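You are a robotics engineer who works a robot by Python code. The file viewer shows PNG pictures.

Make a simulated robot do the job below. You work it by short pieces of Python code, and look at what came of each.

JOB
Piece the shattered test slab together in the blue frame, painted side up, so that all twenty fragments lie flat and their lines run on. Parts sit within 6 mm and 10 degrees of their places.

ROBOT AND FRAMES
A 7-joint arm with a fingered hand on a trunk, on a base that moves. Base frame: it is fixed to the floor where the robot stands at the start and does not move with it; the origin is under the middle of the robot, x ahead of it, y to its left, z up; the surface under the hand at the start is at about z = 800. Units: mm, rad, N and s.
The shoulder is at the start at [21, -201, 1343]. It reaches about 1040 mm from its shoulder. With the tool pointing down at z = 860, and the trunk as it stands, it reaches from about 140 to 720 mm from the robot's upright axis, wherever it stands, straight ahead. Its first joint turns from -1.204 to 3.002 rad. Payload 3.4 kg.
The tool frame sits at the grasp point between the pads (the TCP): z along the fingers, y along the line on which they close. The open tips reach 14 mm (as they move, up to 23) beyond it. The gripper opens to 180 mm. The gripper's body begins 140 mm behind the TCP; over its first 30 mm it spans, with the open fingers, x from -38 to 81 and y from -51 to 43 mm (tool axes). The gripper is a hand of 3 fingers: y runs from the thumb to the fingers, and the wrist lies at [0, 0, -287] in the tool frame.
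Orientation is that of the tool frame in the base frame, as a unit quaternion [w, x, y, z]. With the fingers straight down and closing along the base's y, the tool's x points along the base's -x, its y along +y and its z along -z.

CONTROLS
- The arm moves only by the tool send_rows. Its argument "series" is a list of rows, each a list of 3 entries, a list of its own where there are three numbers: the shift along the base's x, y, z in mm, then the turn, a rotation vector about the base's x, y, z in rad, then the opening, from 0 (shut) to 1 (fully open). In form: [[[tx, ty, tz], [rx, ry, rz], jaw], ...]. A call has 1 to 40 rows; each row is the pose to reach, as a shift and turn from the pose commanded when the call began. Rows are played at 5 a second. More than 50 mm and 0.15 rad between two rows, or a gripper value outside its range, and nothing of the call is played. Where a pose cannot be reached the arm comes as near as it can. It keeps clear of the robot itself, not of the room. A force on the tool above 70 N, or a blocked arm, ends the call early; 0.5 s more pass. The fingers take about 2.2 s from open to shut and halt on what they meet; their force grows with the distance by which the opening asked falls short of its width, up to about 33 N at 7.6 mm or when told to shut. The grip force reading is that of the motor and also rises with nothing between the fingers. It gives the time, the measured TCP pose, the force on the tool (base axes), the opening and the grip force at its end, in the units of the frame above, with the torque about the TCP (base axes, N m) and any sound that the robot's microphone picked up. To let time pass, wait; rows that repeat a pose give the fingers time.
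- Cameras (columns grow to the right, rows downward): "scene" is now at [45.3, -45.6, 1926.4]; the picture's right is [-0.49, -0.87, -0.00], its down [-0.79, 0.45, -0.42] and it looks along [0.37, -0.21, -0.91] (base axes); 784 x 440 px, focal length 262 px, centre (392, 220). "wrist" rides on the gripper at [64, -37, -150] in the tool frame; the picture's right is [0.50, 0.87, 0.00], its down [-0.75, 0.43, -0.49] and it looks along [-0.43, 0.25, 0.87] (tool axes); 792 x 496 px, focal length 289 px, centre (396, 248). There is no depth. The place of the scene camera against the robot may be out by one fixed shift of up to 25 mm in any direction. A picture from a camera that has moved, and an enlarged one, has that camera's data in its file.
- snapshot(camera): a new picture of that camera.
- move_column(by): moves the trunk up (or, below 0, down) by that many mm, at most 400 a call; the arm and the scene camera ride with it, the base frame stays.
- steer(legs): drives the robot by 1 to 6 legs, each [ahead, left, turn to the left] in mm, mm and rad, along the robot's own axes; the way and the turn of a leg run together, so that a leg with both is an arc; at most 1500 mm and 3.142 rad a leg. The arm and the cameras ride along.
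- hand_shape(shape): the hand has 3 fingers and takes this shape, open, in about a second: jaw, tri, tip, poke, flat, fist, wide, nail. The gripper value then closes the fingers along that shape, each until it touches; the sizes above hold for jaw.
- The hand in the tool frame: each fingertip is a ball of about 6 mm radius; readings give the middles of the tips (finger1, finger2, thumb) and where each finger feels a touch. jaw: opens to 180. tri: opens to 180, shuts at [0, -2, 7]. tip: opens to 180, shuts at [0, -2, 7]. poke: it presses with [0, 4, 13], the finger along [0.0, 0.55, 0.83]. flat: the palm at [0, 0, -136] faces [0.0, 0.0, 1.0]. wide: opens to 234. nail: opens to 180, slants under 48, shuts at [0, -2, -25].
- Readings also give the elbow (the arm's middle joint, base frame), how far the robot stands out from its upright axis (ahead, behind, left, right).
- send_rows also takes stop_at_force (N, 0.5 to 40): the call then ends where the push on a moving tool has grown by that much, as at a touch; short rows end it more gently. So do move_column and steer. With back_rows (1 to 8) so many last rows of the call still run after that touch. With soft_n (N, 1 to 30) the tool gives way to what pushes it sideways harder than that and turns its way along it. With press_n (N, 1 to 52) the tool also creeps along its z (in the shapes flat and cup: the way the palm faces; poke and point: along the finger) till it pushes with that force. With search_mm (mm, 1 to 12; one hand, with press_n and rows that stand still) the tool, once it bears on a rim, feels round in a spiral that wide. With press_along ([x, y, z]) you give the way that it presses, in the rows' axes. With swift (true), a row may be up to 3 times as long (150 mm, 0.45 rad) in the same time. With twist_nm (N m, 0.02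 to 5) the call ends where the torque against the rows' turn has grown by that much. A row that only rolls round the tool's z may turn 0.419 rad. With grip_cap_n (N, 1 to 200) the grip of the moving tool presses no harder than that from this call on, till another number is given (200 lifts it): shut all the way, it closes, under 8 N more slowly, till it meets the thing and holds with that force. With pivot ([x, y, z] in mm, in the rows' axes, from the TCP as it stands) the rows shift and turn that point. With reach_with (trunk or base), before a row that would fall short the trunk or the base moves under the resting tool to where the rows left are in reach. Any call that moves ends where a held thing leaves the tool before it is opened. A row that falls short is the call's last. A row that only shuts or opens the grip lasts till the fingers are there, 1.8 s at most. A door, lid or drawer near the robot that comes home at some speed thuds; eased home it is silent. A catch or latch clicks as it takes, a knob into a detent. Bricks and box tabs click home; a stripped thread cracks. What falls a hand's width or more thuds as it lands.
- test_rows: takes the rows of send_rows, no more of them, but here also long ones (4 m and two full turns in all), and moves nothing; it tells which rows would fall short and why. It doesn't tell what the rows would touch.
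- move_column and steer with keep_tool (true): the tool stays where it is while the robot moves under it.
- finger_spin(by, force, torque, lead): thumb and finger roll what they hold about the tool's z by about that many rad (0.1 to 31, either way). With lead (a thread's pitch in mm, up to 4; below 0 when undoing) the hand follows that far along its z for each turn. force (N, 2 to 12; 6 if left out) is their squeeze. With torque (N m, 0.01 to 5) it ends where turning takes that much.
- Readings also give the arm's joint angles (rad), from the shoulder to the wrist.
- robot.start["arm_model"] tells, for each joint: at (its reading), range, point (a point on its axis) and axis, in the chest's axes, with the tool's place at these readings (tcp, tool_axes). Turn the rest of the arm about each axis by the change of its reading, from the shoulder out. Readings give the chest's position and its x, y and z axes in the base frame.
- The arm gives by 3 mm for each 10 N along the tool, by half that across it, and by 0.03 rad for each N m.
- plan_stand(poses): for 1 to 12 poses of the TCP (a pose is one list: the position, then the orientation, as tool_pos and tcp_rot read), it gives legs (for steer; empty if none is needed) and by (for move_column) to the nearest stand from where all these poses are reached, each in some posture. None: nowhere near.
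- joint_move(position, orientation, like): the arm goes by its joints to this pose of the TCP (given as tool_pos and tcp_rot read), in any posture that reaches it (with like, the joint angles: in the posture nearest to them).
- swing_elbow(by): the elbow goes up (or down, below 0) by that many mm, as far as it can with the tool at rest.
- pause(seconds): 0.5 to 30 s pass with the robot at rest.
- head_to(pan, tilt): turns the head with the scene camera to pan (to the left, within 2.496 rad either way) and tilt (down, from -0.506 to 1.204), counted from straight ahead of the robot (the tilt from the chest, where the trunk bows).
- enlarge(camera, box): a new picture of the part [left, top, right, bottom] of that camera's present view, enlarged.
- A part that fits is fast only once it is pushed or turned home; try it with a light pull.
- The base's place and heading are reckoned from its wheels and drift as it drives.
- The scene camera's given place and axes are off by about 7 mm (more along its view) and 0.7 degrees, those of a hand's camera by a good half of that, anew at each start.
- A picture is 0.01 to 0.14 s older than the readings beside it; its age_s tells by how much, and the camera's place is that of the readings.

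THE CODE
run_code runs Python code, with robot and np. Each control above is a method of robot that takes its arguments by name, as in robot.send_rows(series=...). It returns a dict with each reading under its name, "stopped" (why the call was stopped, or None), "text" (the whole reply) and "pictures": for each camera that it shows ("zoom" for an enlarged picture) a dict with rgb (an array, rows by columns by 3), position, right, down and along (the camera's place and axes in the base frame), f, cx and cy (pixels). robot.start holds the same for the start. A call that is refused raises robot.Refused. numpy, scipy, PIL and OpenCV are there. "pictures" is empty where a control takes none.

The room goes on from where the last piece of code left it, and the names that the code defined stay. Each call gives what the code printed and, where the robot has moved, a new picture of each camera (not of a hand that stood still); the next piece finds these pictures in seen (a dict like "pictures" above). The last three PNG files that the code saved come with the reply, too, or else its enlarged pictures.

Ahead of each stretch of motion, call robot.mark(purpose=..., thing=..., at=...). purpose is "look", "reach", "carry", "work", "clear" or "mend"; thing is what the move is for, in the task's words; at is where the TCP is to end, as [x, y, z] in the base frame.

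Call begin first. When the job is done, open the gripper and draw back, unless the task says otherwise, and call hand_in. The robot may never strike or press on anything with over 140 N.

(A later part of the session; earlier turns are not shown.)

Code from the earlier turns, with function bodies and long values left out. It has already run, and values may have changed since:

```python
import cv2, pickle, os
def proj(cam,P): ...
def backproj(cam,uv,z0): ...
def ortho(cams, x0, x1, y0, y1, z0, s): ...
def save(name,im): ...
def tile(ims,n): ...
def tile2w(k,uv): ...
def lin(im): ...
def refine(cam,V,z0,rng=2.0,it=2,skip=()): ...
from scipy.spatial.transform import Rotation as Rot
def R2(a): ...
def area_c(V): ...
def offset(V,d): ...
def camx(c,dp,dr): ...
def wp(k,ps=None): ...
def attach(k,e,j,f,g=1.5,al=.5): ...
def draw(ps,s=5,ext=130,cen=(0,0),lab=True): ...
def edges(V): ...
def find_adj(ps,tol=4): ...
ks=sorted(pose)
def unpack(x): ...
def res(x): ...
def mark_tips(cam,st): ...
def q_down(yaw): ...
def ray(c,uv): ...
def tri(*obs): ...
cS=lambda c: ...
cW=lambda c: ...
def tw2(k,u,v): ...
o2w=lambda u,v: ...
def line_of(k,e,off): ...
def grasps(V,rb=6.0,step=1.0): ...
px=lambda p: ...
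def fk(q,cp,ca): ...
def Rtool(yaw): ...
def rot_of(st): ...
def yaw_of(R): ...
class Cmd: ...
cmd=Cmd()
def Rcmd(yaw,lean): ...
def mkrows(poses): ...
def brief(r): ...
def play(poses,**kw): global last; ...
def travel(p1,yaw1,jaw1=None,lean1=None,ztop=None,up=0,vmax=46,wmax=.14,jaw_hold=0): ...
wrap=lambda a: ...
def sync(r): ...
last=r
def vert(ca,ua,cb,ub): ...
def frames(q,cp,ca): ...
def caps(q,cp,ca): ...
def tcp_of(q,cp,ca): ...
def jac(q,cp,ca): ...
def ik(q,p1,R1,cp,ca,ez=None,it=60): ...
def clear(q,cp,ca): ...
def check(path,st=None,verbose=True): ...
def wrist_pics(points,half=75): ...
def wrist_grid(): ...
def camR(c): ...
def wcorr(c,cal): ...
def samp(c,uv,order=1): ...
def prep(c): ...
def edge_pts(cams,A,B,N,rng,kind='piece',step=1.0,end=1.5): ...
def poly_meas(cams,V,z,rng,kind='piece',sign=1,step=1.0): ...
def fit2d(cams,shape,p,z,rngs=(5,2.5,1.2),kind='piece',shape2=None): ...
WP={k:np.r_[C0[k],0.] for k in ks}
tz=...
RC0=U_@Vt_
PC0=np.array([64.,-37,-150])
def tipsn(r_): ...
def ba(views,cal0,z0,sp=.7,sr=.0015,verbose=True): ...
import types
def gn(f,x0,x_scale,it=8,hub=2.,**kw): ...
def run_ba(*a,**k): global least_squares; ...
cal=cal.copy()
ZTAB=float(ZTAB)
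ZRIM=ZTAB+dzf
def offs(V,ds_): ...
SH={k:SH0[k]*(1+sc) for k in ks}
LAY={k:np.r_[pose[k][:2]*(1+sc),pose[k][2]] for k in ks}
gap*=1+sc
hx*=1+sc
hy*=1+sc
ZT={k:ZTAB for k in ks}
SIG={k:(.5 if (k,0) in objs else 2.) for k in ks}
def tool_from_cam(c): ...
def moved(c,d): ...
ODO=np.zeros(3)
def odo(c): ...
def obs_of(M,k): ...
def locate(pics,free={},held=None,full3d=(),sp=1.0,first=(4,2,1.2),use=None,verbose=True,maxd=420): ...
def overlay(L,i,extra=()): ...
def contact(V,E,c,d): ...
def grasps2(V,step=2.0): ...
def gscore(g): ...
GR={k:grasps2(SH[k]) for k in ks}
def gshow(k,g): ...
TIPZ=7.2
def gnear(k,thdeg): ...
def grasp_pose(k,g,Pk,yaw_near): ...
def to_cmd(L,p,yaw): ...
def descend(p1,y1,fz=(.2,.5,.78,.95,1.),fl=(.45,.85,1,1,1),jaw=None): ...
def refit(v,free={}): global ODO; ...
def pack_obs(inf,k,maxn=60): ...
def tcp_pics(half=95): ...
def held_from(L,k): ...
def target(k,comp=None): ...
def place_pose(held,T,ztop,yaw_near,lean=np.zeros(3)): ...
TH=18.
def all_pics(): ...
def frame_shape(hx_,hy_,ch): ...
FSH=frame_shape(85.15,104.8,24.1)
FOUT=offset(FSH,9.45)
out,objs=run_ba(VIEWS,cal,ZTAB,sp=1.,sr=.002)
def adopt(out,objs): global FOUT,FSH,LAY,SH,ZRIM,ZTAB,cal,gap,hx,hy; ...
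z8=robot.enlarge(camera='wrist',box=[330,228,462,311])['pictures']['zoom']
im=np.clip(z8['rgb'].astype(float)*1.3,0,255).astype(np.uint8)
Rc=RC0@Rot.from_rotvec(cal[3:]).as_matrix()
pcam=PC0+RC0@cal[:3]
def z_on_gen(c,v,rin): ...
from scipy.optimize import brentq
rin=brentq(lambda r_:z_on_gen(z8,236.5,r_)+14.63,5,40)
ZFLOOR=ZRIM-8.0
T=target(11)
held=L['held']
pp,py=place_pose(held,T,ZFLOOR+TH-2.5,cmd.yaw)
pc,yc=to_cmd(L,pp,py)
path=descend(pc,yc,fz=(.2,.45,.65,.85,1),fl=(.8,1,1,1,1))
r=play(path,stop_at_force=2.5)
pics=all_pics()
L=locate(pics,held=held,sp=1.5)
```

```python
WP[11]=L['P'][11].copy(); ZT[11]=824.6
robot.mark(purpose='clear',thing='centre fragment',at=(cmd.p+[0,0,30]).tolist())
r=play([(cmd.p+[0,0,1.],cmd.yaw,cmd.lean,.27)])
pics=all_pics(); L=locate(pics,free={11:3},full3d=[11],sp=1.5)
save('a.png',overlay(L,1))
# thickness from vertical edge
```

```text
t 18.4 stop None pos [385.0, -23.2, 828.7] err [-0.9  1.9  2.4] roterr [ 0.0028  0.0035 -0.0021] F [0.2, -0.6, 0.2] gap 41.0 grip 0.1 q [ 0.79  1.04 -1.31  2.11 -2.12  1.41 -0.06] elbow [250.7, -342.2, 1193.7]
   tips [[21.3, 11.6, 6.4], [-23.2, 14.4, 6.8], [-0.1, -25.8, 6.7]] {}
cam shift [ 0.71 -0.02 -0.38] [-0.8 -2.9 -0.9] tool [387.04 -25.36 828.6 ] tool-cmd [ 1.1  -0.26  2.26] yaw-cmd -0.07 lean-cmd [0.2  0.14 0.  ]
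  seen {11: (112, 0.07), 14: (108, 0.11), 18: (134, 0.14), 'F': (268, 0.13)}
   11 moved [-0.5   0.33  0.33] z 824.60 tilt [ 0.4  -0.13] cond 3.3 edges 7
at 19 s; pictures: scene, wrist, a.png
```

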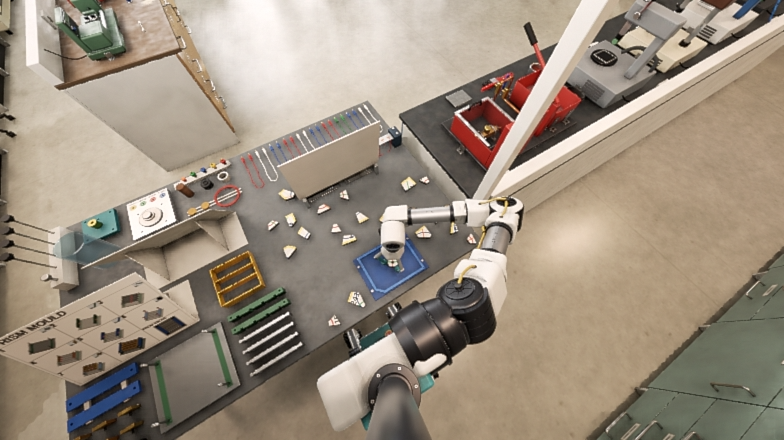

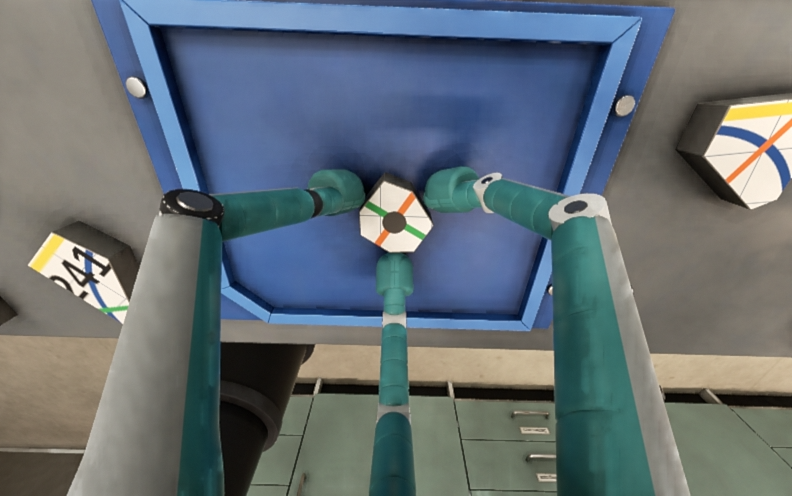

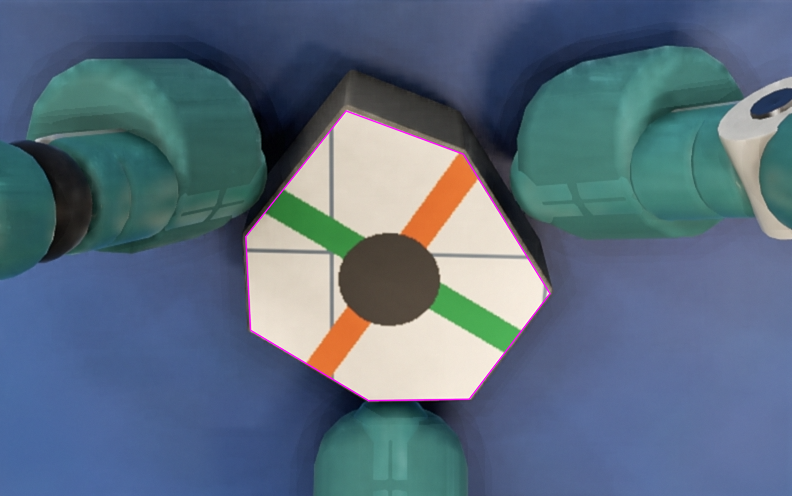

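```python
WP[11]=L['P'][11].copy(); SIG[11]=.6; placed=[11]; ZIN=824.6; ZFLOOR=ZIN-TH
def poly(k,p=None):
    p=WP[k] if p is None else p; return SH[k]@R2(p[2]).T+p[:2]
def pdist(V,X):
    X=np.atleast_2d(X); E=edges(V); ins=np.max([(X-a)@n for a,b,t,n,l in E],0)
    d=np.min([np.linalg.norm(X-a-np.clip((X-a)@t,0,l)[:,None]*t,axis=1) for a,b,t,n,l in E],0); return np.where(ins<0,ins,d)
def sep(A,B):
    s=max(max(((B-a)@n).min() for a,b,t,n,l in edges(A)),max(((A-a)@n).min() for a,b,t,n,l in edges(B))); return s
def frame_poly(): return FSH@R2(WP['F'][2]).T+WP['F'][:2]
def rim_gap(V): return np.array([-((V-a)@n).max() for a,b,t,n,l in edges(frame_poly())])
def fdirs(yaw): return np.array([[np.cos(yaw+a),np.sin(yaw+a)] for a in np.radians([150,30,270])])
def finger_room(c,yaw,r0,r1,others):
    D=fdirs(yaw); out=[]
    for d in D:
        X=c+np.linspace(r0,r1,4)[:,None]*d
        out.append(min([99]+[(pdist(poly(j),X+6*d).min()-12) for j in others]))
    return np.array(out)
def sim_to(q,p,yaw,lean,p0,y0,n=8):
    cp,ca=np.array(last['chest position']),np.array(last['chest axes']); worst=(999,'',''); 
    for f in np.arange(1,n+1)/n:
        q,er,el=ik(q,p0+f*(p-p0),Rcmd(y0+f*(yaw-y0),lean).as_matrix(),cp,ca)
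        for b,v in clear(q,cp,ca).items(): worst=min(worst,(v[0],b,v[1]))
    return q,er,worst
def options(k,g,lean=np.zeros(3)):
    gshow(k,g); T=target(k); dl=wrap(T[2]-WP[k][2])
    for n in (-1,0,1,2):
        gp,gy=grasp_pose(k,g,WP[k],cmd.yaw+(n-.5)*2*np.pi/3+.01)
        q,er,w=sim_to(np.array(last['joint angles']),gp,gy,lean,cmd.p,cmd.yaw)
        for d2 in ([dl] if abs(dl)<2.2 else [dl,dl-np.sign(dl)*2*np.pi]):
            pp=np.r_[T[:2]+R2(T[2])@g['c'],840]; q2,er2,w2=sim_to(q,pp,gy+d2,lean,gp,gy)
            print('  pick yaw %.0f (turn %.0f) q7 %.2f ik %.0f %s | place yaw %.0f q7 %.2f %s'%(np.degrees(gy),np.degrees(gy-cmd.yaw),q[6],er,w,np.degrees(gy+d2),q2[6],w2))
    print('  room at pick',np.round(finger_room(gp[:2],gy,g['r'],g['r']+8,[j for j in ks if j!=k]),1),'at place',np.round(finger_room(pp[:2],gy+dl,g['r'],g['r']+4,placed),1))
OFF=np.array([1.,.5,1.8])
def jaw_for(r_): return (2*(r_-6)+.8)/180
def map2cmd(p):
    o=np.array([385,-25]); return np.r_[R2(-ODO[2])@(np.array(p[:2])-o-ODO[:2])+o,p[2]]-OFF
def show(L,extra=(),i=1): save('a.png',overlay(L,i,extra))
def note_placed(L,gain=1.):
    for j in placed:
        if j in L['P'] and L['fits'][j][1]['cond']>1.5 and 'F' in L['P']: WP[j]=WP[j]+gain*(L['P'][j]-WP[j])
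job=types.SimpleNamespace()
def reach(k,g,yawdeg,lean=(0,0,0),opening=8,minclear=20,ztop=878,stop_above=2.,name=None):
    global L
    job.k=k; job.g=g; job.lean=np.array(lean,float); job.name=name or 'slab fragment %d'%k
    gp,gy=grasp_pose(k,g,WP[k],np.radians(yawdeg)); pc=map2cmd(gp+[0,0,stop_above]); gy-=ODO[2]
    path=travel(pc+[0,0,26],gy,jaw_for(g['r']+opening),job.lean,ztop=ztop,up=24); p,y,ln,j=path[-1]
    path[-1]=(p-[0,0,6],y,ln,j); path+=[(pc+[0,0,7],y,ln,j),(pc+[0,0,1],y,ln,j),(pc,y,ln,j)]
    m,ok=check(path); assert m>=minclear and ok
    robot.mark(purpose='reach',thing=job.name,at=pc.tolist()); r=play(path)
    if r['stopped']: print(r['text']); sync(r)
    L=locate(all_pics(),free={k:4},sp=1.5,first=(6,3,1.5)); show(L)
    gp,gy=grasp_pose(k,g,L['P'][k],L['yaw']); print('to grip',np.round(gp-L['p'],2),'%.1f deg'%np.degrees(gy-L['yaw']))
def grip(force=8,dz=0):
    global L
    k,g=job.k,job.g; WP[k]=L['P'][k].copy(); gp,gy=grasp_pose(k,g,WP[k],L['yaw']); pc,yc=to_cmd(L,gp+[0,0,dz],gy)
    assert np.linalg.norm(pc-cmd.p)<9
    r=play([(pc,yc,cmd.lean,cmd.jaw),(pc,yc,cmd.lean,0.)],grip_cap_n=force)
    L=locate(all_pics(),free={k:4},sp=1.5); show(L); job.held=held_from(L,k); print('held',np.round(job.held[1],2),'depth %.1f'%(TIPZ-job.held[1][2]))
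def report(L):
    k=job.k; V=poly(k,L['P'][k]); T=job.T
    print('  off target',np.round((L['P'][k]-T)[:2],2),'%.2f deg'%np.degrees(wrap(L['P'][k][2]-T[2])),'above seat %.1f'%(L['Z'][k]-ZIN),'gaps(paint)',{j:round(float(sep(V,poly(j))),2) for j in placed if j!=k and sep(V,poly(j))<12},'rim',np.round(rim_gap(V)[rim_gap(V)<12],2),'ball over neighbours %.1f'%(min((L['p']+L['R']@t)[2] for t in tipsn(job.g['r']))-6-ZIN))
def look_held():
    global L
    L=locate(all_pics(),held=job.held,free={j:1.5 for j in placed if np.linalg.norm(WP[j][:2]-job.T[:2])<75},sp=1.5,verbose=VERB)
    job.held=L['held']; note_placed(L); report(L); show(L,[(poly(job.k,job.T),L['Z'][job.k])])
VERB=True
def carry(away,yawdeg=None,T=None,above=6.,ztop=882,minclear=20,up=22,pre=None):
    k=job.k; job.T=target(k) if T is None else T; job.away=np.array(away,float)
    yn=cmd.yaw+wrap(job.T[2]-WP[k][2]) if yawdeg is None else np.radians(yawdeg)
    pp,py=place_pose(job.held,job.T+np.r_[job.away,0],ZIN+TH+above,yn,job.lean); pc=map2cmd(pp)
    path=travel(pc,py-ODO[2],ztop=ztop,up=up) if pre is None else pre(pc,py-ODO[2]); m,ok=check(path); assert m>=minclear and ok
    robot.mark(purpose='carry',thing=job.name+' into the blue frame',at=(pc-np.r_[job.away,TH+above-10]).tolist()); r=play(path)
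    if r['stopped']: print(r['text']); sync(r)
    look_held()
def aim(off,h):
    pp,py=place_pose(job.held,job.T+np.r_[off,0],ZIN+h,L['yaw'],L['lean']); return to_cmd(L,pp,py)
def lower(h,rest=.35,force=3.):
    """down beside the neighbours, then in toward them; ends rest*away short"""
    p1,y1=aim(job.away,h); p2,y2=aim(job.away*rest,h); p0=cmd.p; dz=p0[2]-p1[2]; ln=cmd.lean; j=cmd.jaw
    n=max(3,int(np.ceil(dz/4.5))); path=[(np.r_[p0[:2]+min(1,(i+1)*.9)*(p1-p0)[:2],p0[2]-dz*(i+1)/n*(1 if i else .5)],cmd.yaw+min(1,(i+1)*.7)*(y1-cmd.yaw),ln,j) for i in range(n)]
    if rest<1: path[-1]=(p1+.3*(p2-p1),y1,ln,j); path.append((p2,y2,ln,j))
    r=play(path,stop_at_force=force)
    if r['stopped']: print(r['text']); sync(r)
    look_held()
def seat(h,off=(0,0),force=3.,n=2,gain=1.):
    p2,y2=aim(np.array(off,float),h); p2=cmd.p+gain*(p2-cmd.p); print('shift',np.round(p2-cmd.p,2))
    r=play([(cmd.p+(p2-cmd.p)*f,cmd.yaw+(y2-cmd.yaw)*f,cmd.lean,cmd.jaw) for f in np.arange(1,n+1)/n],stop_at_force=force)
    if r['stopped']: print(r['text']); sync(r)
    look_held()
def release(extra=4.):
    global L
    k=job.k; WP[k]=L['P'][k].copy(); ZT[k]=ZIN; SIG[k]=.6
    rr=max(np.linalg.norm(np.array(last['fingertips'])[:,:2],axis=1).mean()+1.5,job.g['r'])
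    robot.mark(purpose='clear',thing=job.name,at=(cmd.p+[0,0,24]).tolist())
    r=play([(cmd.p,cmd.yaw,cmd.lean,jaw_for(rr+extra))]); placed.append(k)
    L=locate(all_pics(),free={j:(3 if j==k else 1.5) for j in placed if np.linalg.norm(WP[j][:2]-job.T[:2])<75},full3d=[k],sp=1.5,verbose=VERB); note_placed(L); report(L); show(L)
def status():
    print({j:(np.round((WP[j]-target(j,1.))[:2],1).tolist(),round(float(np.degrees(wrap(WP[j][2]-target(j)[2]))),1)) for j in placed})
def radial(k,d):
    v=target(k)[:2]-target(11)[:2]; return d*v/np.linalg.norm(v)
COMP=.99
options(13,GR[13][0]); options(17,GR[17][0])
```

```text
13 (0, 3, 1) th 10 r 20.1 mg [20.3  9.  11.5] dev [ 10.   7. -11.] c [-0.1 -1.3] score 13
  pick yaw -20 (turn -175) q7 1.51 ik 0 (38, 'post', 'fore1') | place yaw -36 q7 3.11 (41, 'post', 'fore1')
  pick yaw 100 (turn -55) q7 -0.58 ik 0 (35, 'post', 'fore1') | place yaw 84 q7 1.06 (37, 'post', 'fore1')
  pick yaw 220 (turn 65) q7 -2.67 ik 0 (33, 'post', 'fore1') | place yaw 204 q7 -1.00 (35, 'post', 'fore1')
  pick yaw 340 (turn 185) q7 -4.77 ik 0 (32, 'post', 'fore1') | place yaw 324 q7 -3.07 (34, 'post', 'fore1')
  room at pick [24.7 39.2 65.8] at place [ 2.8 33.6  5. ]
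17 (0, 2, 1) th 24 r 20.7 mg [ 7.   4.  24.2] dev [-1. -2.  3.] c [-0.6  3.2] score 5
  pick yaw -6 (turn -160) q7 1.65 ik 0 (31, 'post', 'cross') | place yaw -126 q7 4.85 (35, 'post', 'cross')
  pick yaw 114 (turn -40) q7 -0.44 ik 0 (2, 'post', 'cam') | place yaw -6 q7 2.78 (34, 'post', 'cam')
  pick yaw 234 (turn 80) q7 -2.54 ik 0 (31, 'post', 'cross') | place yaw 114 q7 0.71 (35, 'post', 'cross')
  pick yaw 354 (turn 200) q7 -4.63 ik 0 (31, 'post', 'cross') | place yaw 234 q7 -1.36 (35, 'post', 'cross')
  room at pick [74.3 22.7 73.4] at place [-3.  -2.5 27.7]
at 19 s; pictures: none, as the robot has not moved
```

```python
reach(13,GR[13][0],100,name='ring fragment with the tip of the 7')
```

```text
check 17 rows {'post': (26, 'fore1'), 'panel': (145, 'f270'), 'stand': (557, 'f270')} q7 -0.58..-0.07 ikerr 0.3 q [ 1.08  0.77 -1.09  0.42 -1.82  1.3  -0.58] elbow [ 352. -275. 1214.] | every row is in reach
t 23.1 stop None pos [679.4, -375.4, 825.2] err [0.8 0.3 1.8] roterr [ 0.0013  0.0015 -0.0001] F [0.1, 0.1, -0.6] gap 45.5 grip 0.0 q [ 1.06  0.82 -1.1   0.53 -1.82  1.31 -0.51] elbow [341.2, -289.5, 1217.0]
   tips [[25.0, 15.5, 6.2], [-25.6, 14.5, 6.8], [-0.5, -28.6, 7.7]] {}
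cam shift [-0.56 -0.05  1.11] [-1.4  0.6  3.4] tool [ 678.38 -374.8   826.46] tool-cmd [-0.19  0.92  3.04] yaw-cmd 0.04 lean-cmd [0.01 0.05 0.  ]
  seen {4: (103, 0.11), 10: (122, 0.17), 12: (185, 0.11), 13: (112, 0.14), 14: (156, 0.22), 15: (181, 0.06), 17: (110, 0.12)}
   13 moved [0.22 0.05 0.02] z 820.02 tilt 0 cond 5.2 edges 4
to grip [ 1.4  -0.37 -3.24] -0.0 deg
at 23 s; pictures: scene, wrist, a.png
```

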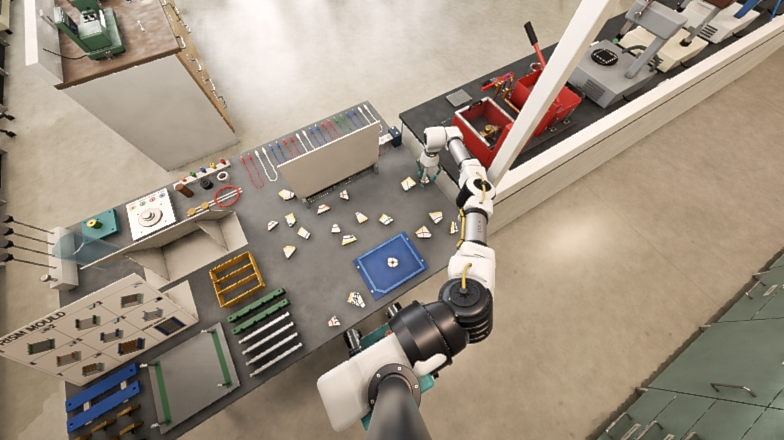

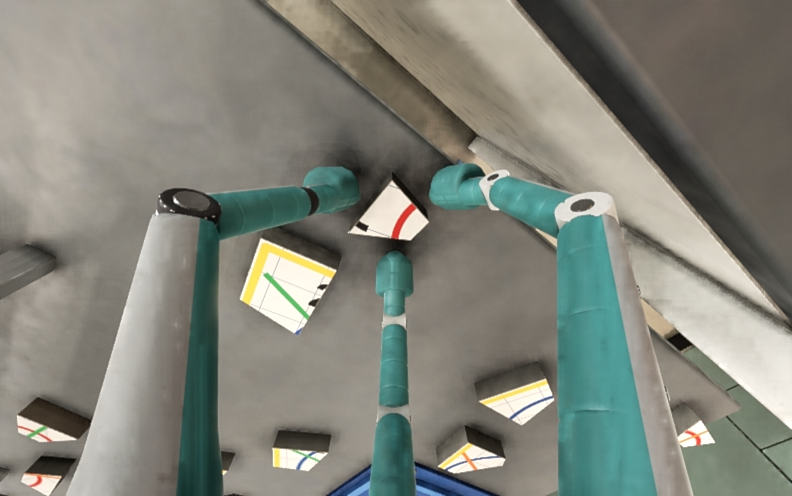

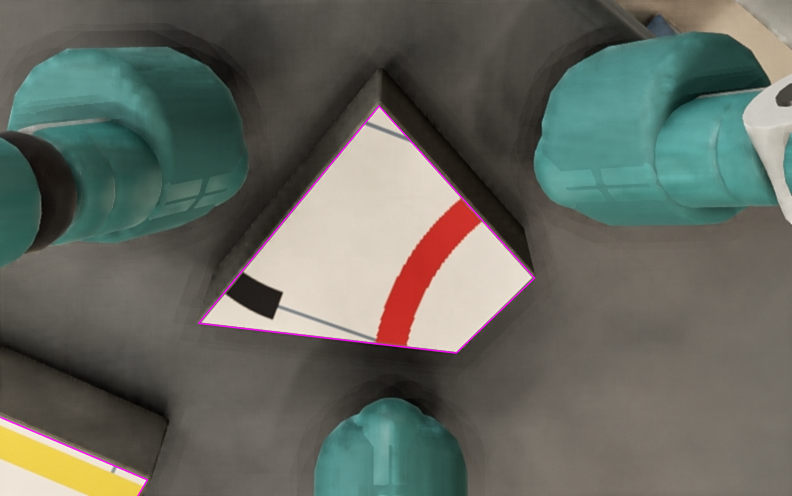

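```python
def reshape(k,L):
    M=L['fits'][k][1]['M']; c=L['cams'][0]; P=L['P'][k]; Ls=[]; ch=[]
    for e,(a,b,t,n,l) in enumerate(edges(SH[k])):
        ry=np.array([m[2] for m in M if m[1]==e and m[3]>2])
        if len(ry)<4: Ls.append((n,n@a)); ch.append(None); continue
        D=ry@camR(c).T; X=c['position']+D*((L['Z'][k]-c['position'][2])/D[:,2])[:,None]; X=(X[:,:2]-P[:2])@R2(P[2]); s_=(X-a)@t; d_=(X-a)@n
        if np.ptp(s_)>.45*l and len(s_)>8:
            w=np.ones(len(s_))
            for _ in range(5): pf=np.polyfit(s_,d_,1,w=w); w=1/np.sqrt(1+((d_-np.polyval(pf,s_))/.06)**2)
        else: pf=np.array([0,np.median(d_)])
        t2=t+n*pf[0]; t2/=np.linalg.norm(t2); n2=np.array([t2[1],-t2[0]]); n2*=np.sign(n2@n); Ls.append((n2,n2@(a+n*pf[1]))); ch.append(np.round(np.polyval(pf,[0,l]),2).tolist())
    SH[k]=np.array([np.linalg.solve(np.array([Ls[i-1][0],Ls[i][0]]),[Ls[i-1][1],Ls[i][1]]) for i in range(len(Ls))]); print('reshape',k,ch)
reshape(13,L)
grip()
carry(radial(13,4))
```

```text
reshape 13 [[-0.21, -0.07], [-0.01, -0.18], [-0.27, -0.05], [-0.08, -0.12]]
t 24.6 stop None pos [678.5, -376.3, 821.8] err [-1.5 -0.2  1.6] roterr [0.0013 0.0015 0.0003] F [0.2, -0.6, -0.6] gap 22.5 grip 6.8 q [ 1.06  0.82 -1.1   0.52 -1.82  1.31 -0.52] elbow [344.1, -285.0, 1215.3]
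   tips [[16.8, 10.0, 7.4], [-18.3, 10.2, 6.8], [0.4, -14.9, 6.7]] {'touch': [[12.9, 8.9, 7.0], [-14.1, 7.9, 7.6], [-1.2, -9.5, 6.4]]}
cam shift [-0.88  1.58  0.36] [-1.   0.3  1.5] tool [ 678.53 -374.69  822.92] tool-cmd [-1.43  1.4   2.74] yaw-cmd 0.05 lean-cmd [0.08 0.1  0.  ]
  seen {4: (99, 0.13), 10: (126, 0.2), 12: (161, 0.12), 13: (93, 0.11), 14: (140, 0.24), 15: (145, 0.06), 17: (120, 0.11)}
   13 moved [-4.99 -0.13  0.68] z 820.02 tilt 0 cond 4.9 edges 4
held [-1.35  3.45  2.91] depth 4.3
check 13 rows {'post': (28, 'fore1'), 'panel': (145, 'f270'), 'stand': (571, 'palm')} q7 -0.56..1.07 ikerr 0.1 q [ 0.82  1.02 -1.22  2.01 -2.05  1.46  1.07] elbow [ 262. -339. 1192.] | every row is in reach
t 28.4 stop None pos [433.0, -29.1, 849.1] err [-0.3  0.8 -0.6] roterr [0.0045 0.004  0.0029] F [-0.4, -0.5, -0.8] gap 23.4 grip 5.9 q [ 0.82  1.01 -1.22  2.01 -2.05  1.46  1.08] elbow [263.9, -335.9, 1192.8]
   tips [[16.8, 10.0, 7.4], [-17.6, 11.5, 6.8], [0.4, -14.9, 6.7]] {'touch': [[13.0, 9.2, 7.4], [-14.8, 9.3, 6.6], [-1.1, -10.3, 6.7]]}
cam shift [ 1.43 -0.6  -0.39] [ 1.8  0.8 -2.1] tool [435.58 -29.51 850.22] tool-cmd [2.28 0.34 0.51] yaw-cmd 0.08 lean-cmd [0.37 0.16 0.  ]
  seen {5: (75, 0.21), 7: (122, 0.18), 8: (110, 0.11), 9: (79, 0.11), 11: (84, 0.11), 18: (74, 0.24), 'F': (449, 0.21), 13: (88, 0.1)}
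   11 moved [0.31 0.2  0.1 ] z 824.60 tilt 0 cond 2.4 edges 7
   13 moved [ 1.2  -0.08  0.38] z 847.25 tilt [-1.17 -0.18] cond 4.9 edges 4
  off target [ 5.02 -0.12] 0.59 deg above seat 22.7 gaps(paint) {11: 6.45} rim [] ball over neighbours 12.3
at 28 s; pictures: scene, wrist, a.png
```

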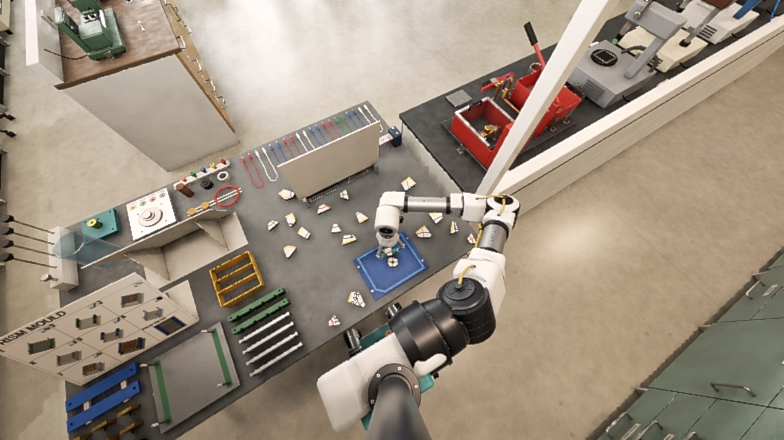

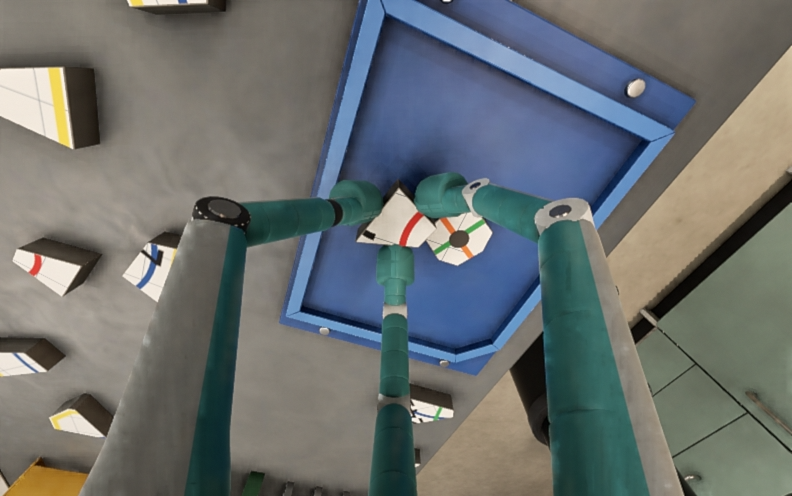

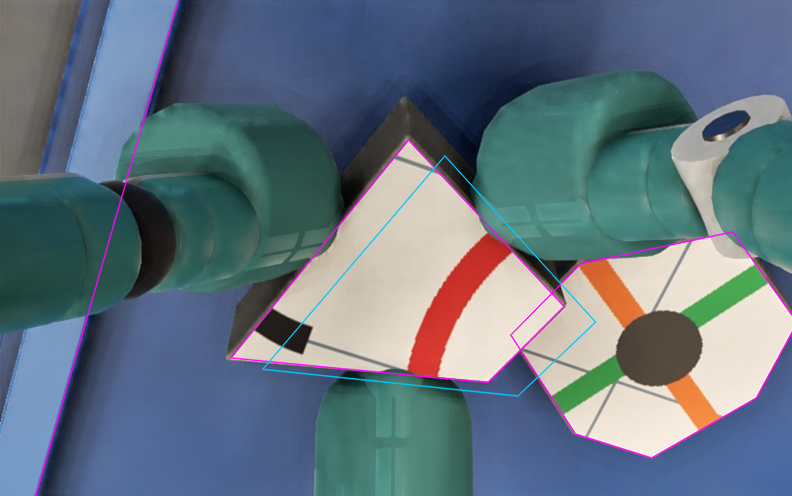

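```python
VERB=False
lower(3.,rest=.2)
```

```text
t 30.2 stop None pos [430.1, -29.1, 830.6] err [1.  0.7 0.5] roterr [0.0086 0.0023 0.0031] F [-0.6, -1.2, -0.5] gap 22.5 grip 4.7 q [ 0.79  1.   -1.23  2.   -2.08  1.43  1.08] elbow [262.4, -334.7, 1186.2]
   tips [[16.8, 10.0, 7.4], [-17.2, 10.9, 7.7], [0.5, -15.2, 7.2]] {'touch': [[13.3, 9.0, 7.7], [-14.4, 9.0, 6.5], [-1.5, -11.1, 6.7]]}
  off target [ 0.83 -0.75] 0.15 deg above seat 3.6 gaps(paint) {11: 2.82} rim [] ball over neighbours -6.8
at 30 s; pictures: scene, wrist, a.png
```

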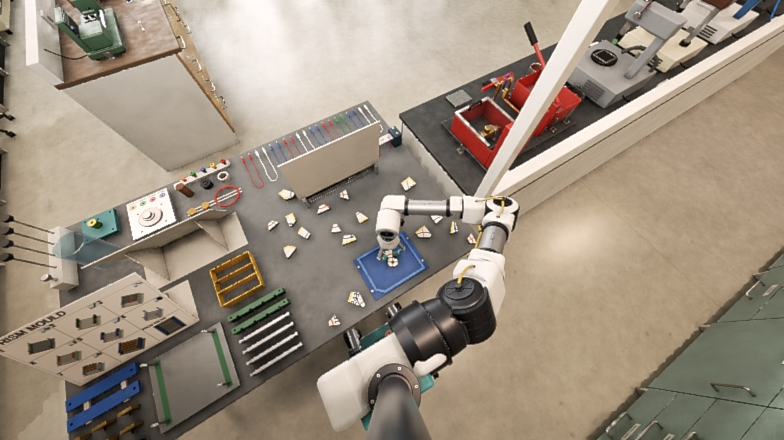

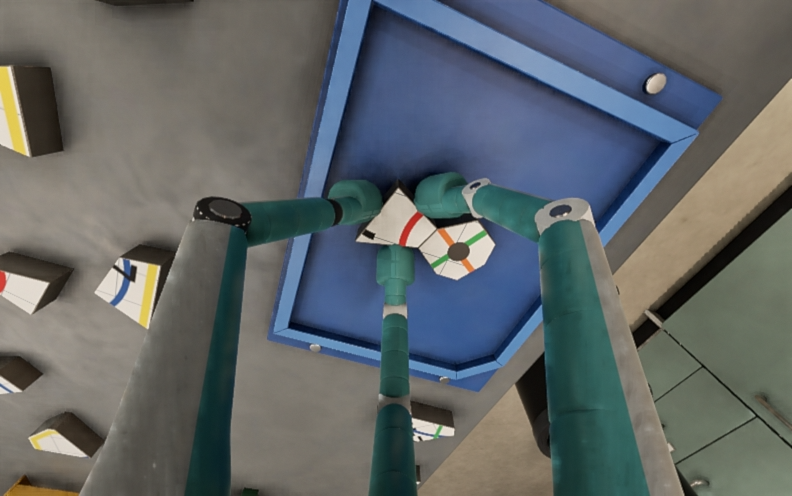

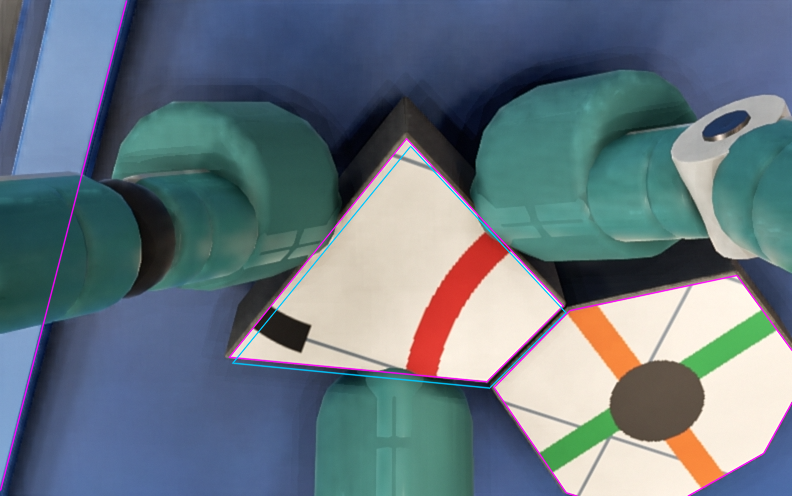

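```python
seat(-.3)
if np.linalg.norm((L['P'][job.k]-job.T)[:2])<.8 and L['Z'][job.k]-ZIN<1.5: release(); status()
```

```text
shift [-0.83  0.74 -3.93]
t 31.1 stop None pos [428.1, -28.0, 828.7] err [-0.1  1.1  2.6] roterr [ 0.0026 -0.003  -0.0027] F [1.2, 0.1, 1.1] gap 22.5 grip 5.4 q [ 0.78  1.   -1.23  2.   -2.09  1.43  1.1 ] elbow [258.0, -333.2, 1181.9]
   tips [[16.8, 10.0, 7.4], [-17.2, 10.9, 7.7], [0.5, -15.2, 7.2]] {'touch': [[12.7, 8.7, 6.6], [-13.9, 8.8, 6.8], [-0.7, -10.9, 6.5]]}
  off target [0.12 0.  ] -0.13 deg above seat 0.3 gaps(paint) {11: 1.54} rim [] ball over neighbours -10.3
t 32.4 stop None pos [427.6, -28.6, 826.9] err [-0.6  0.5  0.8] roterr [ 0.0026 -0.003  -0.0027] F [-0.5, 0.2, -1.0] gap 36.4 grip 0.0 q [ 0.78  1.   -1.23  2.   -2.09  1.43  1.1 ] elbow [259.6, -335.1, 1183.9]
   tips [[21.5, 12.1, 6.9], [-21.0, 13.3, 7.1], [-0.3, -24.8, 7.6]] {}
  off target [-0.2  -0.13] 0.02 deg above seat 0.5 gaps(paint) {11: 1.25} rim [] ball over neighbours -11.1
{11: ([0.1, 0.6], 0.5), 13: ([-0.6, -0.1], 0.0)}
at 32 s; pictures: scene, wrist, a.png
```

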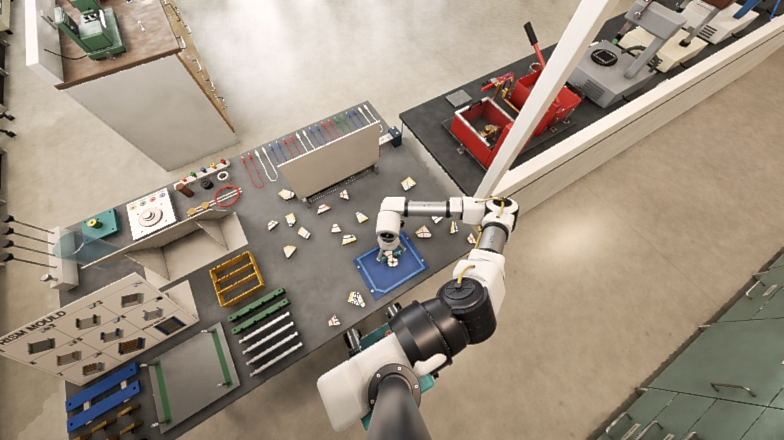

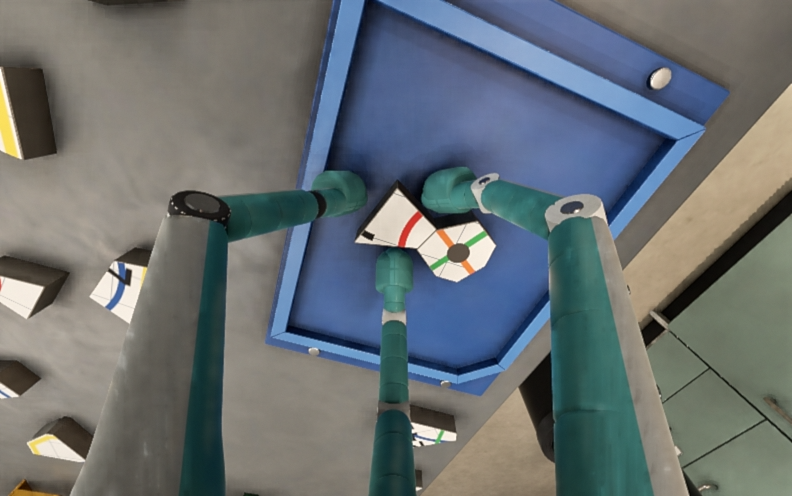

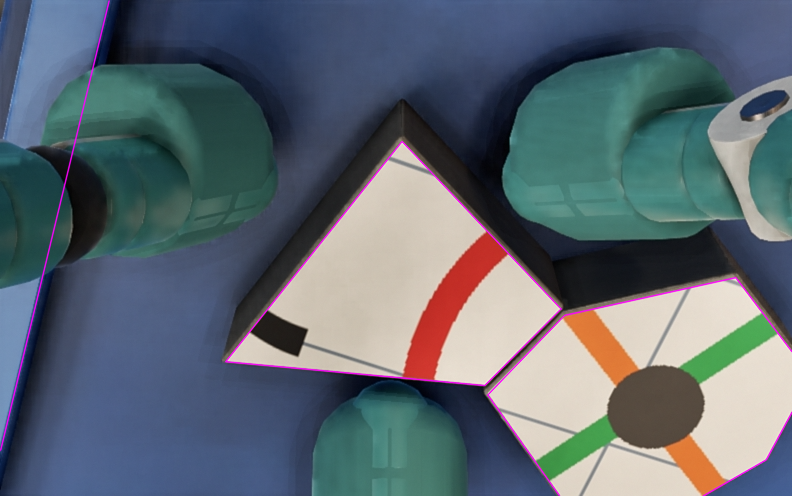

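```python
def release(extra=3.5):
    global L
    k=job.k; WP[k]=L['P'][k].copy(); ZT[k]=ZIN; SIG[k]=.6
    V=poly(k); E=edges(V); rr=max(contact(V,E,L['p'][:2],d)[0] for d in fdirs(L['yaw']))+.4
    robot.mark(purpose='clear',thing=job.name,at=(cmd.p+[0,0,24]).tolist())
    r=play([(cmd.p,cmd.yaw,cmd.lean,jaw_for(rr+extra))]); placed.append(k)
    L=locate(all_pics(),free={j:(3 if j==k else 1.5) for j in placed if np.linalg.norm(WP[j][:2]-job.T[:2])<75},full3d=[k],sp=1.5,verbose=VERB); 
    print('  on release moved',np.round((L['P'][k]-WP[k])*[1,1,57.3],2),'tilt',np.round(L['TL'][k],1)); note_placed(L); report(L); show(L)
def thumb_edge(k,g,gy,Pk=None):
    Pk=WP[k] if Pk is None else Pk; V=poly(k,Pk); c=Pk[:2]+R2(Pk[2])@g['c']; return [contact(V,edges(V),c,d)[3] for d in fdirs(gy)]
def options(k,g,lean=np.zeros(3)):
    gshow(k,g); T=target(k); dl=wrap(T[2]-WP[k][2])
    for n in (-1,0,1,2):
        gp,gy=grasp_pose(k,g,WP[k],cmd.yaw+(n-.5)*2*np.pi/3+.01)
        q,er,w=sim_to(np.array(last['joint angles']),map2cmd(gp),gy,lean,cmd.p,cmd.yaw)
        if abs(q[6])>2.95: continue
        for d2 in ([dl] if abs(dl)<2.2 else [dl,dl-np.sign(dl)*2*np.pi]):
            pp=np.r_[T[:2]+R2(T[2])@g['c'],840]; q2,er2,w2=sim_to(q,map2cmd(pp),gy+d2,lean,map2cmd(gp),gy)
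            if abs(q2[6])>2.95: continue
            print('  pick yaw %.0f (turn %.0f) f1,f2,thumb on %s q7 %.2f ik %.0f %s | place yaw %.0f q7 %.2f %s'%(np.degrees(gy),np.degrees(gy-cmd.yaw),thumb_edge(k,g,gy),q[6],er,w,np.degrees(gy+d2),q2[6],w2))
    print('  room at pick',np.round(finger_room(gp[:2],gy,g['r'],g['r']+8,[j for j in ks if j!=k]),1),'at place',np.round(finger_room(pp[:2],gy+dl,g['r'],g['r']+4,placed),1))
options(7,GR[7][0]); options(19,GR[19][0])
```

```text
7 (3, 2, 1) th 42 r 20.6 mg [14.3 20.2 13.5] dev [-9.  5. 10.] c [-0.5  0.7] score 11
  pick yaw 132 (turn 49) f1,f2,thumb on [1, 2, 3] q7 -0.00 ik 0 (79, 'panel', 'cam') | place yaw 66 q7 1.53 (112, 'post', 'upper')
  pick yaw 252 (turn 169) f1,f2,thumb on [3, 1, 2] q7 -2.06 ik 0 (89, 'panel', 'cross') | place yaw 186 q7 -0.48 (89, 'post', 'upper')
  room at pick [66.2 44.  21.1] at place [ 6.1  5.9 37.4]
19 (0, 2, 1) th 28 r 20.3 mg [11.5 13.8 19.6] dev [  9. -10. -11.] c [ 1.  -0.5] score 12
  pick yaw 118 (turn 36) f1,f2,thumb on [1, 2, 0] q7 1.15 ik 0 (109, 'post', 'elbow') | place yaw 45 q7 1.83 (128, 'post', 'elbow')
  pick yaw 238 (turn 156) f1,f2,thumb on [0, 1, 2] q7 -0.76 ik 0 (107, 'post', 'elbow') | place yaw 165 q7 -0.14 (87, 'post', 'upper')
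  room at pick [80.5 49.  99. ] at place [ 4.6 36.   6.4]
at 32 s; pictures: none, as the robot has not moved
```

```python
def fetch(k,g,yaw,away,name,force=8,place_yaw=None,**kw):
    reach(k,g,yaw,name=name,**kw)
    assert not last['stopped']
    reshape(k,L); grip(force)
    assert len(last.get('touch',[]))==3 and 2.3<TIPZ-job.held[1][2]<6
    carry(away,place_yaw)
_loc=locate
def locate(*a,**k):
    k.setdefault('verbose',True); v=k['verbose']; k['verbose']=v and VERB; Lx=_loc(*a,**k)
    if v and not VERB: print('  tool-cmd',np.round(Lx['p']-cmd.p,1),{j:(np.round((Lx['P'][j]-WP[j])*[1,1,57.3],1).tolist(),Lx['fits'][j][1]['n'],Lx['fits'][j][1]['rms']) for j in k.get('free',{}) if j in Lx['P']})
    return Lx
def brief(r):
    print('t %.1f stop %s pos %s F %s gap %s grip %s q7 %.2f elbow %s'%(r['clock'],r['stopped'],r['tool_pos'],r['force'],r['finger_gap'],r['grip_force'],r['joint angles'][6],np.round(r['elbow'])),'radii',np.round(np.linalg.norm(np.array(r['fingertips'])[:,:2],axis=1),1),'touch z',[t[2] if t else None for t in r.get('touch',[])],[l for l in r['text'].split('\n') if 'leant' in l or 'sound' in l or 'heard' in l or 'short' in l])
fetch(7,GR[7][0],132,radial(7,4),'plain ring fragment with a red arc')
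```

```text
check 13 rows {'post': (99, 'upper'), 'panel': (79, 'cam'), 'stand': (305, 'f270')} q7 -0.00..1.09 ikerr 0.2 q [ 1.07  0.38 -1.3   1.14 -2.02  1.44 -0.  ] elbow [ 414. -139. 1171.] | every row is in reach
t 35.3 stop None pos [650.3, 123.1, 825.4] F [-0.5, -0.4, -0.4] gap 44.1 grip 0.1 q7 0.02 elbow [ 415. -140. 1172.] radii [29.4 29.7 28.9] touch z [] []
  tool-cmd [ 0.2 -2.7  2.1] {7: ([0.5, 0.5, -0.1], 119, 0.11)}
to grip [ 1.26  3.68 -2.28] 0.1 deg
reshape 7 [[-0.07, -0.2], [-0.09, -0.16], [-0.13, -0.09], [-0.15, -0.09]]
t 36.9 stop None pos [652.0, 126.3, 822.3] F [-0.2, -0.8, -0.2] gap 25.3 grip 6.3 q7 0.00 elbow [ 418. -132. 1169.] radii [19.3 20.9 16.6] touch z [6.8, 6.9, 6.8] []
  tool-cmd [ 0.6 -2.6  1.2] {7: ([-0.9, -1.1, 0.5], 99, 0.04)}
held [0.9 1.8 2.3] depth 4.9
check 12 rows {'post': (108, 'upper'), 'panel': (77, 'cam'), 'stand': (301, 'f270')} q7 -0.00..1.55 ikerr 0.3 q [ 0.74  0.94 -1.2   2.14 -2.14  1.54  1.55] elbow [ 265. -317. 1164.] | every row is in reach
t 39.8 stop None pos [381.9, 20.0, 848.4] F [-0.2, 0.4, -0.5] gap 26.0 grip 8.1 q7 1.56 elbow [ 267. -318. 1157.] radii [19.3 19.2 16.6] touch z [7.4, 7.1, 6.7] []
  off target [0.22 2.25] 0.87 deg above seat 22.7 gaps(paint) {11: 3.5} rim [] ball over neighbours 11.7
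at 40 s; pictures: scene, wrist, a.png
```

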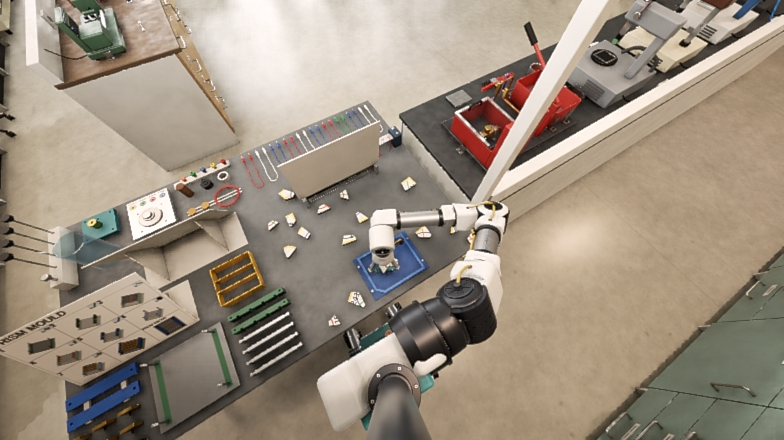

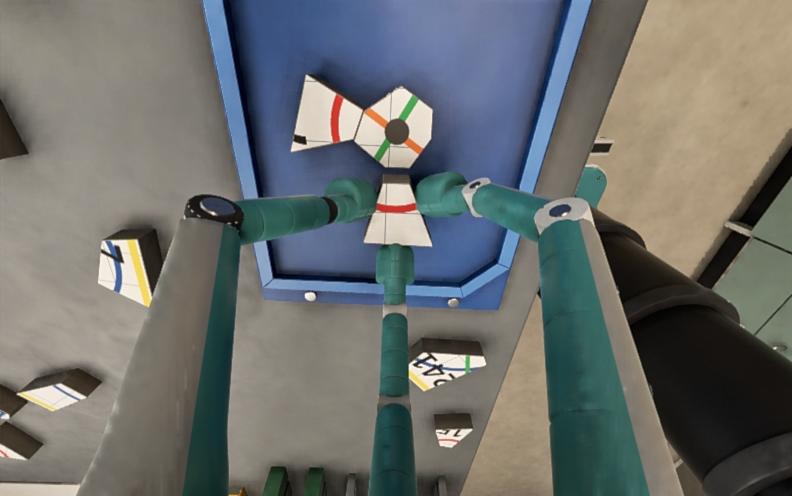

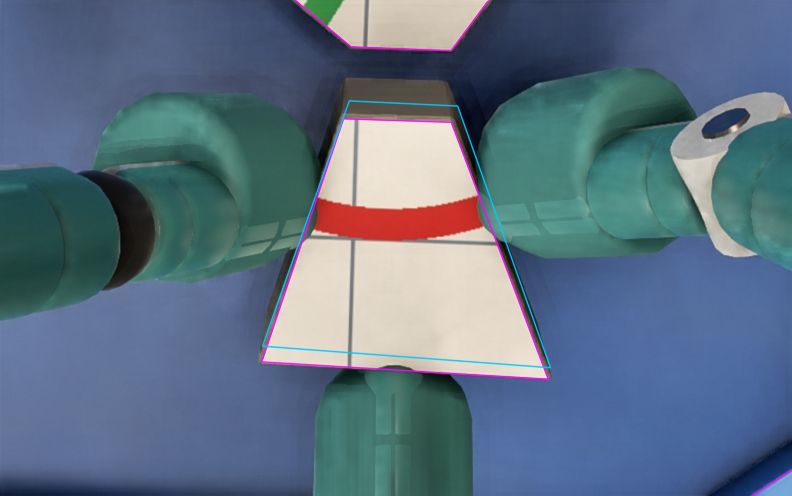

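```python
def err(): return np.linalg.norm((L['P'][job.k]-job.T)[:2]),abs(np.degrees(wrap(L['P'][job.k][2]-job.T[2])))
def setdown(h=0.):
    lower(h+3.,rest=.2); assert not last['stopped']
    seat(h-.2)
    if err()[0]<.8 and err()[1]<1 and L['Z'][job.k]-ZIN<h+1.5: release(); status()
    else: print('NOT RELEASED')
setdown()
```

```text
t 41.5 stop None pos [381.3, 18.5, 830.5] F [-0.3, 0.1, -0.5] gap 26.0 grip 7.9 q7 1.56 elbow [ 266. -314. 1157.] radii [19.3 19.2 16.6] touch z [6.3, 7.4, 7.3] []
  off target [0.61 1.53] -0.07 deg above seat 3.1 gaps(paint) {11: 2.69} rim [] ball over neighbours -7.9
shift [-0.61 -1.53 -3.32]
t 42.2 stop None pos [381.3, 17.1, 827.2] F [-0.5, 0.7, 0.2] gap 26.1 grip 8.4 q7 1.56 elbow [ 264. -313. 1152.] radii [19.3 19.2 18.4] touch z [6.6, 7.8, 7.0] []
  off target [0.38 0.1 ] -0.37 deg above seat 1.3 gaps(paint) {11: 1.13} rim [] ball over neighbours -9.7
t 43.5 stop None pos [380.9, 17.0, 827.3] F [0.6, -0.1, 0.3] gap 39.9 grip 0.0 q7 1.56 elbow [ 264. -313. 1152.] radii [26.6 26.4 26.8] touch z [] []
  on release moved [-0.48 -0.3  -0.23] tilt [ 0.2 -0.2]
  off target [-0.1  -0.21] -0.60 deg above seat 0.9 gaps(paint) {11: 0.81} rim [] ball over neighbours -10.0
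{11: ([0.5, 0.2], 0.2), 13: ([-0.2, -0.2], 0.0), 7: ([-0.0, -0.6], -0.6)}
at 43 s; pictures: scene, wrist, a.png
```

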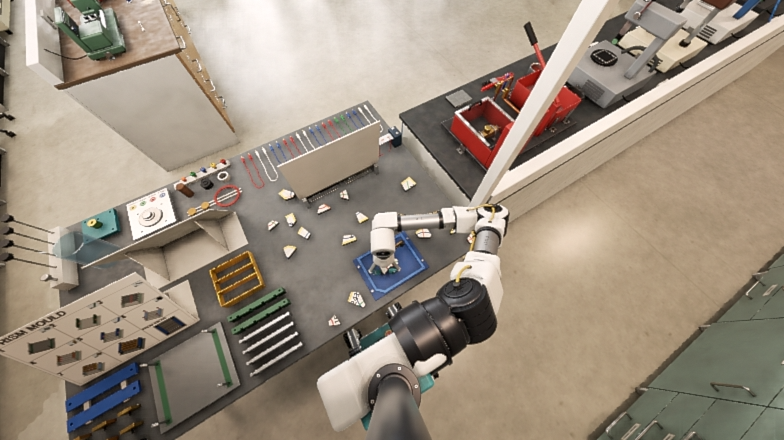

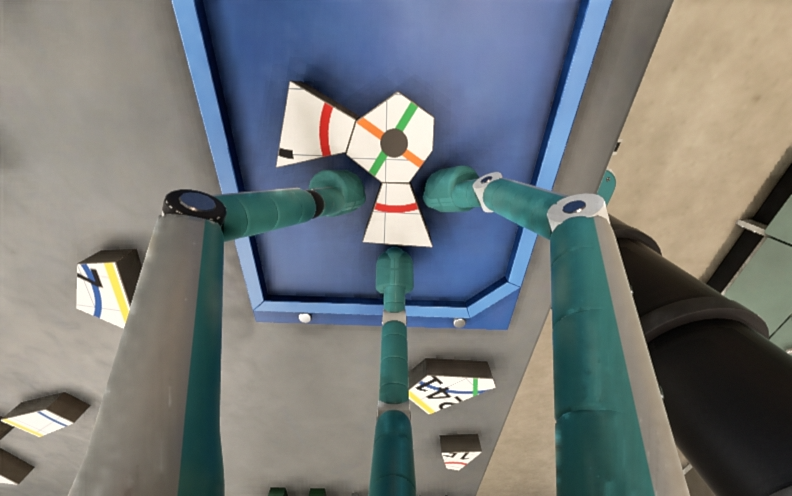

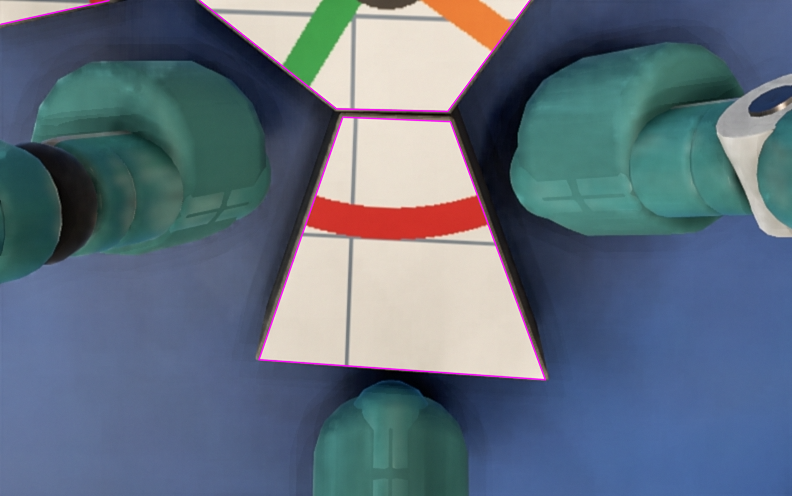

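```python
ZIN=825.1
for j in placed: ZT[j]=ZIN
pics=all_pics()+wrist_pics([np.r_[WP[11][:2],ZIN]],66)[1:]
L=locate(pics,free={j:1.5 for j in placed},sp=1.5); reshape(11,L); note_placed(L); status()
fetch(19,GR[19][0],118,radial(19,4),'ring fragment with the number 15')
```

```text
tool-cmd [ 1.8 -0.2  1.7] {11: ([-0.0, -0.1, 0.0], 119, 0.11), 13: ([-0.1, -0.1, 0.1], 110, 0.08), 7: ([-0.0, 0.2, -0.0], 122, 0.07)}
reshape 11 [[-0.09, -0.11], [-0.1, -0.08], [0.07, -0.14], [-0.2, -0.02], [-0.16, 0.01], [-0.15, -0.1], [-0.07, 0.0]]
{11: ([0.5, 0.1], 0.2), 13: ([-0.3, -0.3], 0.1), 7: ([-0.1, -0.4], -0.6)}
check 13 rows {'post': (113, 'elbow'), 'panel': (348, 'cross'), 'stand': (420, 'cross')} q7 1.18..1.56 ikerr 0.3 q [ 0.83  0.17 -1.53  1.91 -2.3   1.71  1.18] elbow [ 370.  -61. 1083.] | every row is in reach
t 46.3 stop None pos [289.9, 287.5, 824.5] F [0.2, 2.1, -0.2] gap 44.9 grip 0.1 q7 1.23 elbow [ 383.  -56. 1100.] radii [28.3 28.5 29.4] touch z [] []
  tool-cmd [ 2.5 -2.8  2.5] {19: ([-0.5, 1.0, -0.3], 104, 0.12)}
to grip [-1.95  4.35 -2.74] -0.1 deg
reshape 19 [[-0.04, -0.12], [0.04, -0.01], [-0.1, -0.02], [0.12, 0.0]]
t 48.0 stop None pos [290.8, 293.5, 822.3] F [0.6, -0.2, 0.9] gap 24.9 grip 5.7 q7 1.23 elbow [ 384.  -50. 1095.] radii [17.5 20.2 18.3] touch z [7.0, 6.8, 7.0] []
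  tool-cmd [ 2.7 -2.2  2.4] {19: ([-0.3, 1.2, 0.1], 77, 0.11)}
held [-1.61  0.94  3.04] depth 4.2
check 13 rows {'post': (111, 'elbow'), 'panel': (377, 'elbow'), 'stand': (419, 'cross')} q7 1.22..1.87 ikerr 0.2 q [ 0.7   1.16 -1.23  2.25 -2.13  1.41  1.87] elbow [ 212. -364. 1211.] | every row is in reach
t 51.1 stop None pos [341.1, -37.0, 851.6] F [-0.1, 0.1, -0.5] gap 25.0 grip 5.2 q7 1.89 elbow [ 216. -364. 1204.] radii [18.5 20.2 18.3] touch z [7.0, 7.1, 7.2] []
  off target [-1.82 -1.26] -0.46 deg above seat 24.0 gaps(paint) {11: 4.05} rim [] ball over neighbours 14.0
at 51 s; pictures: scene, wrist, a.png
```

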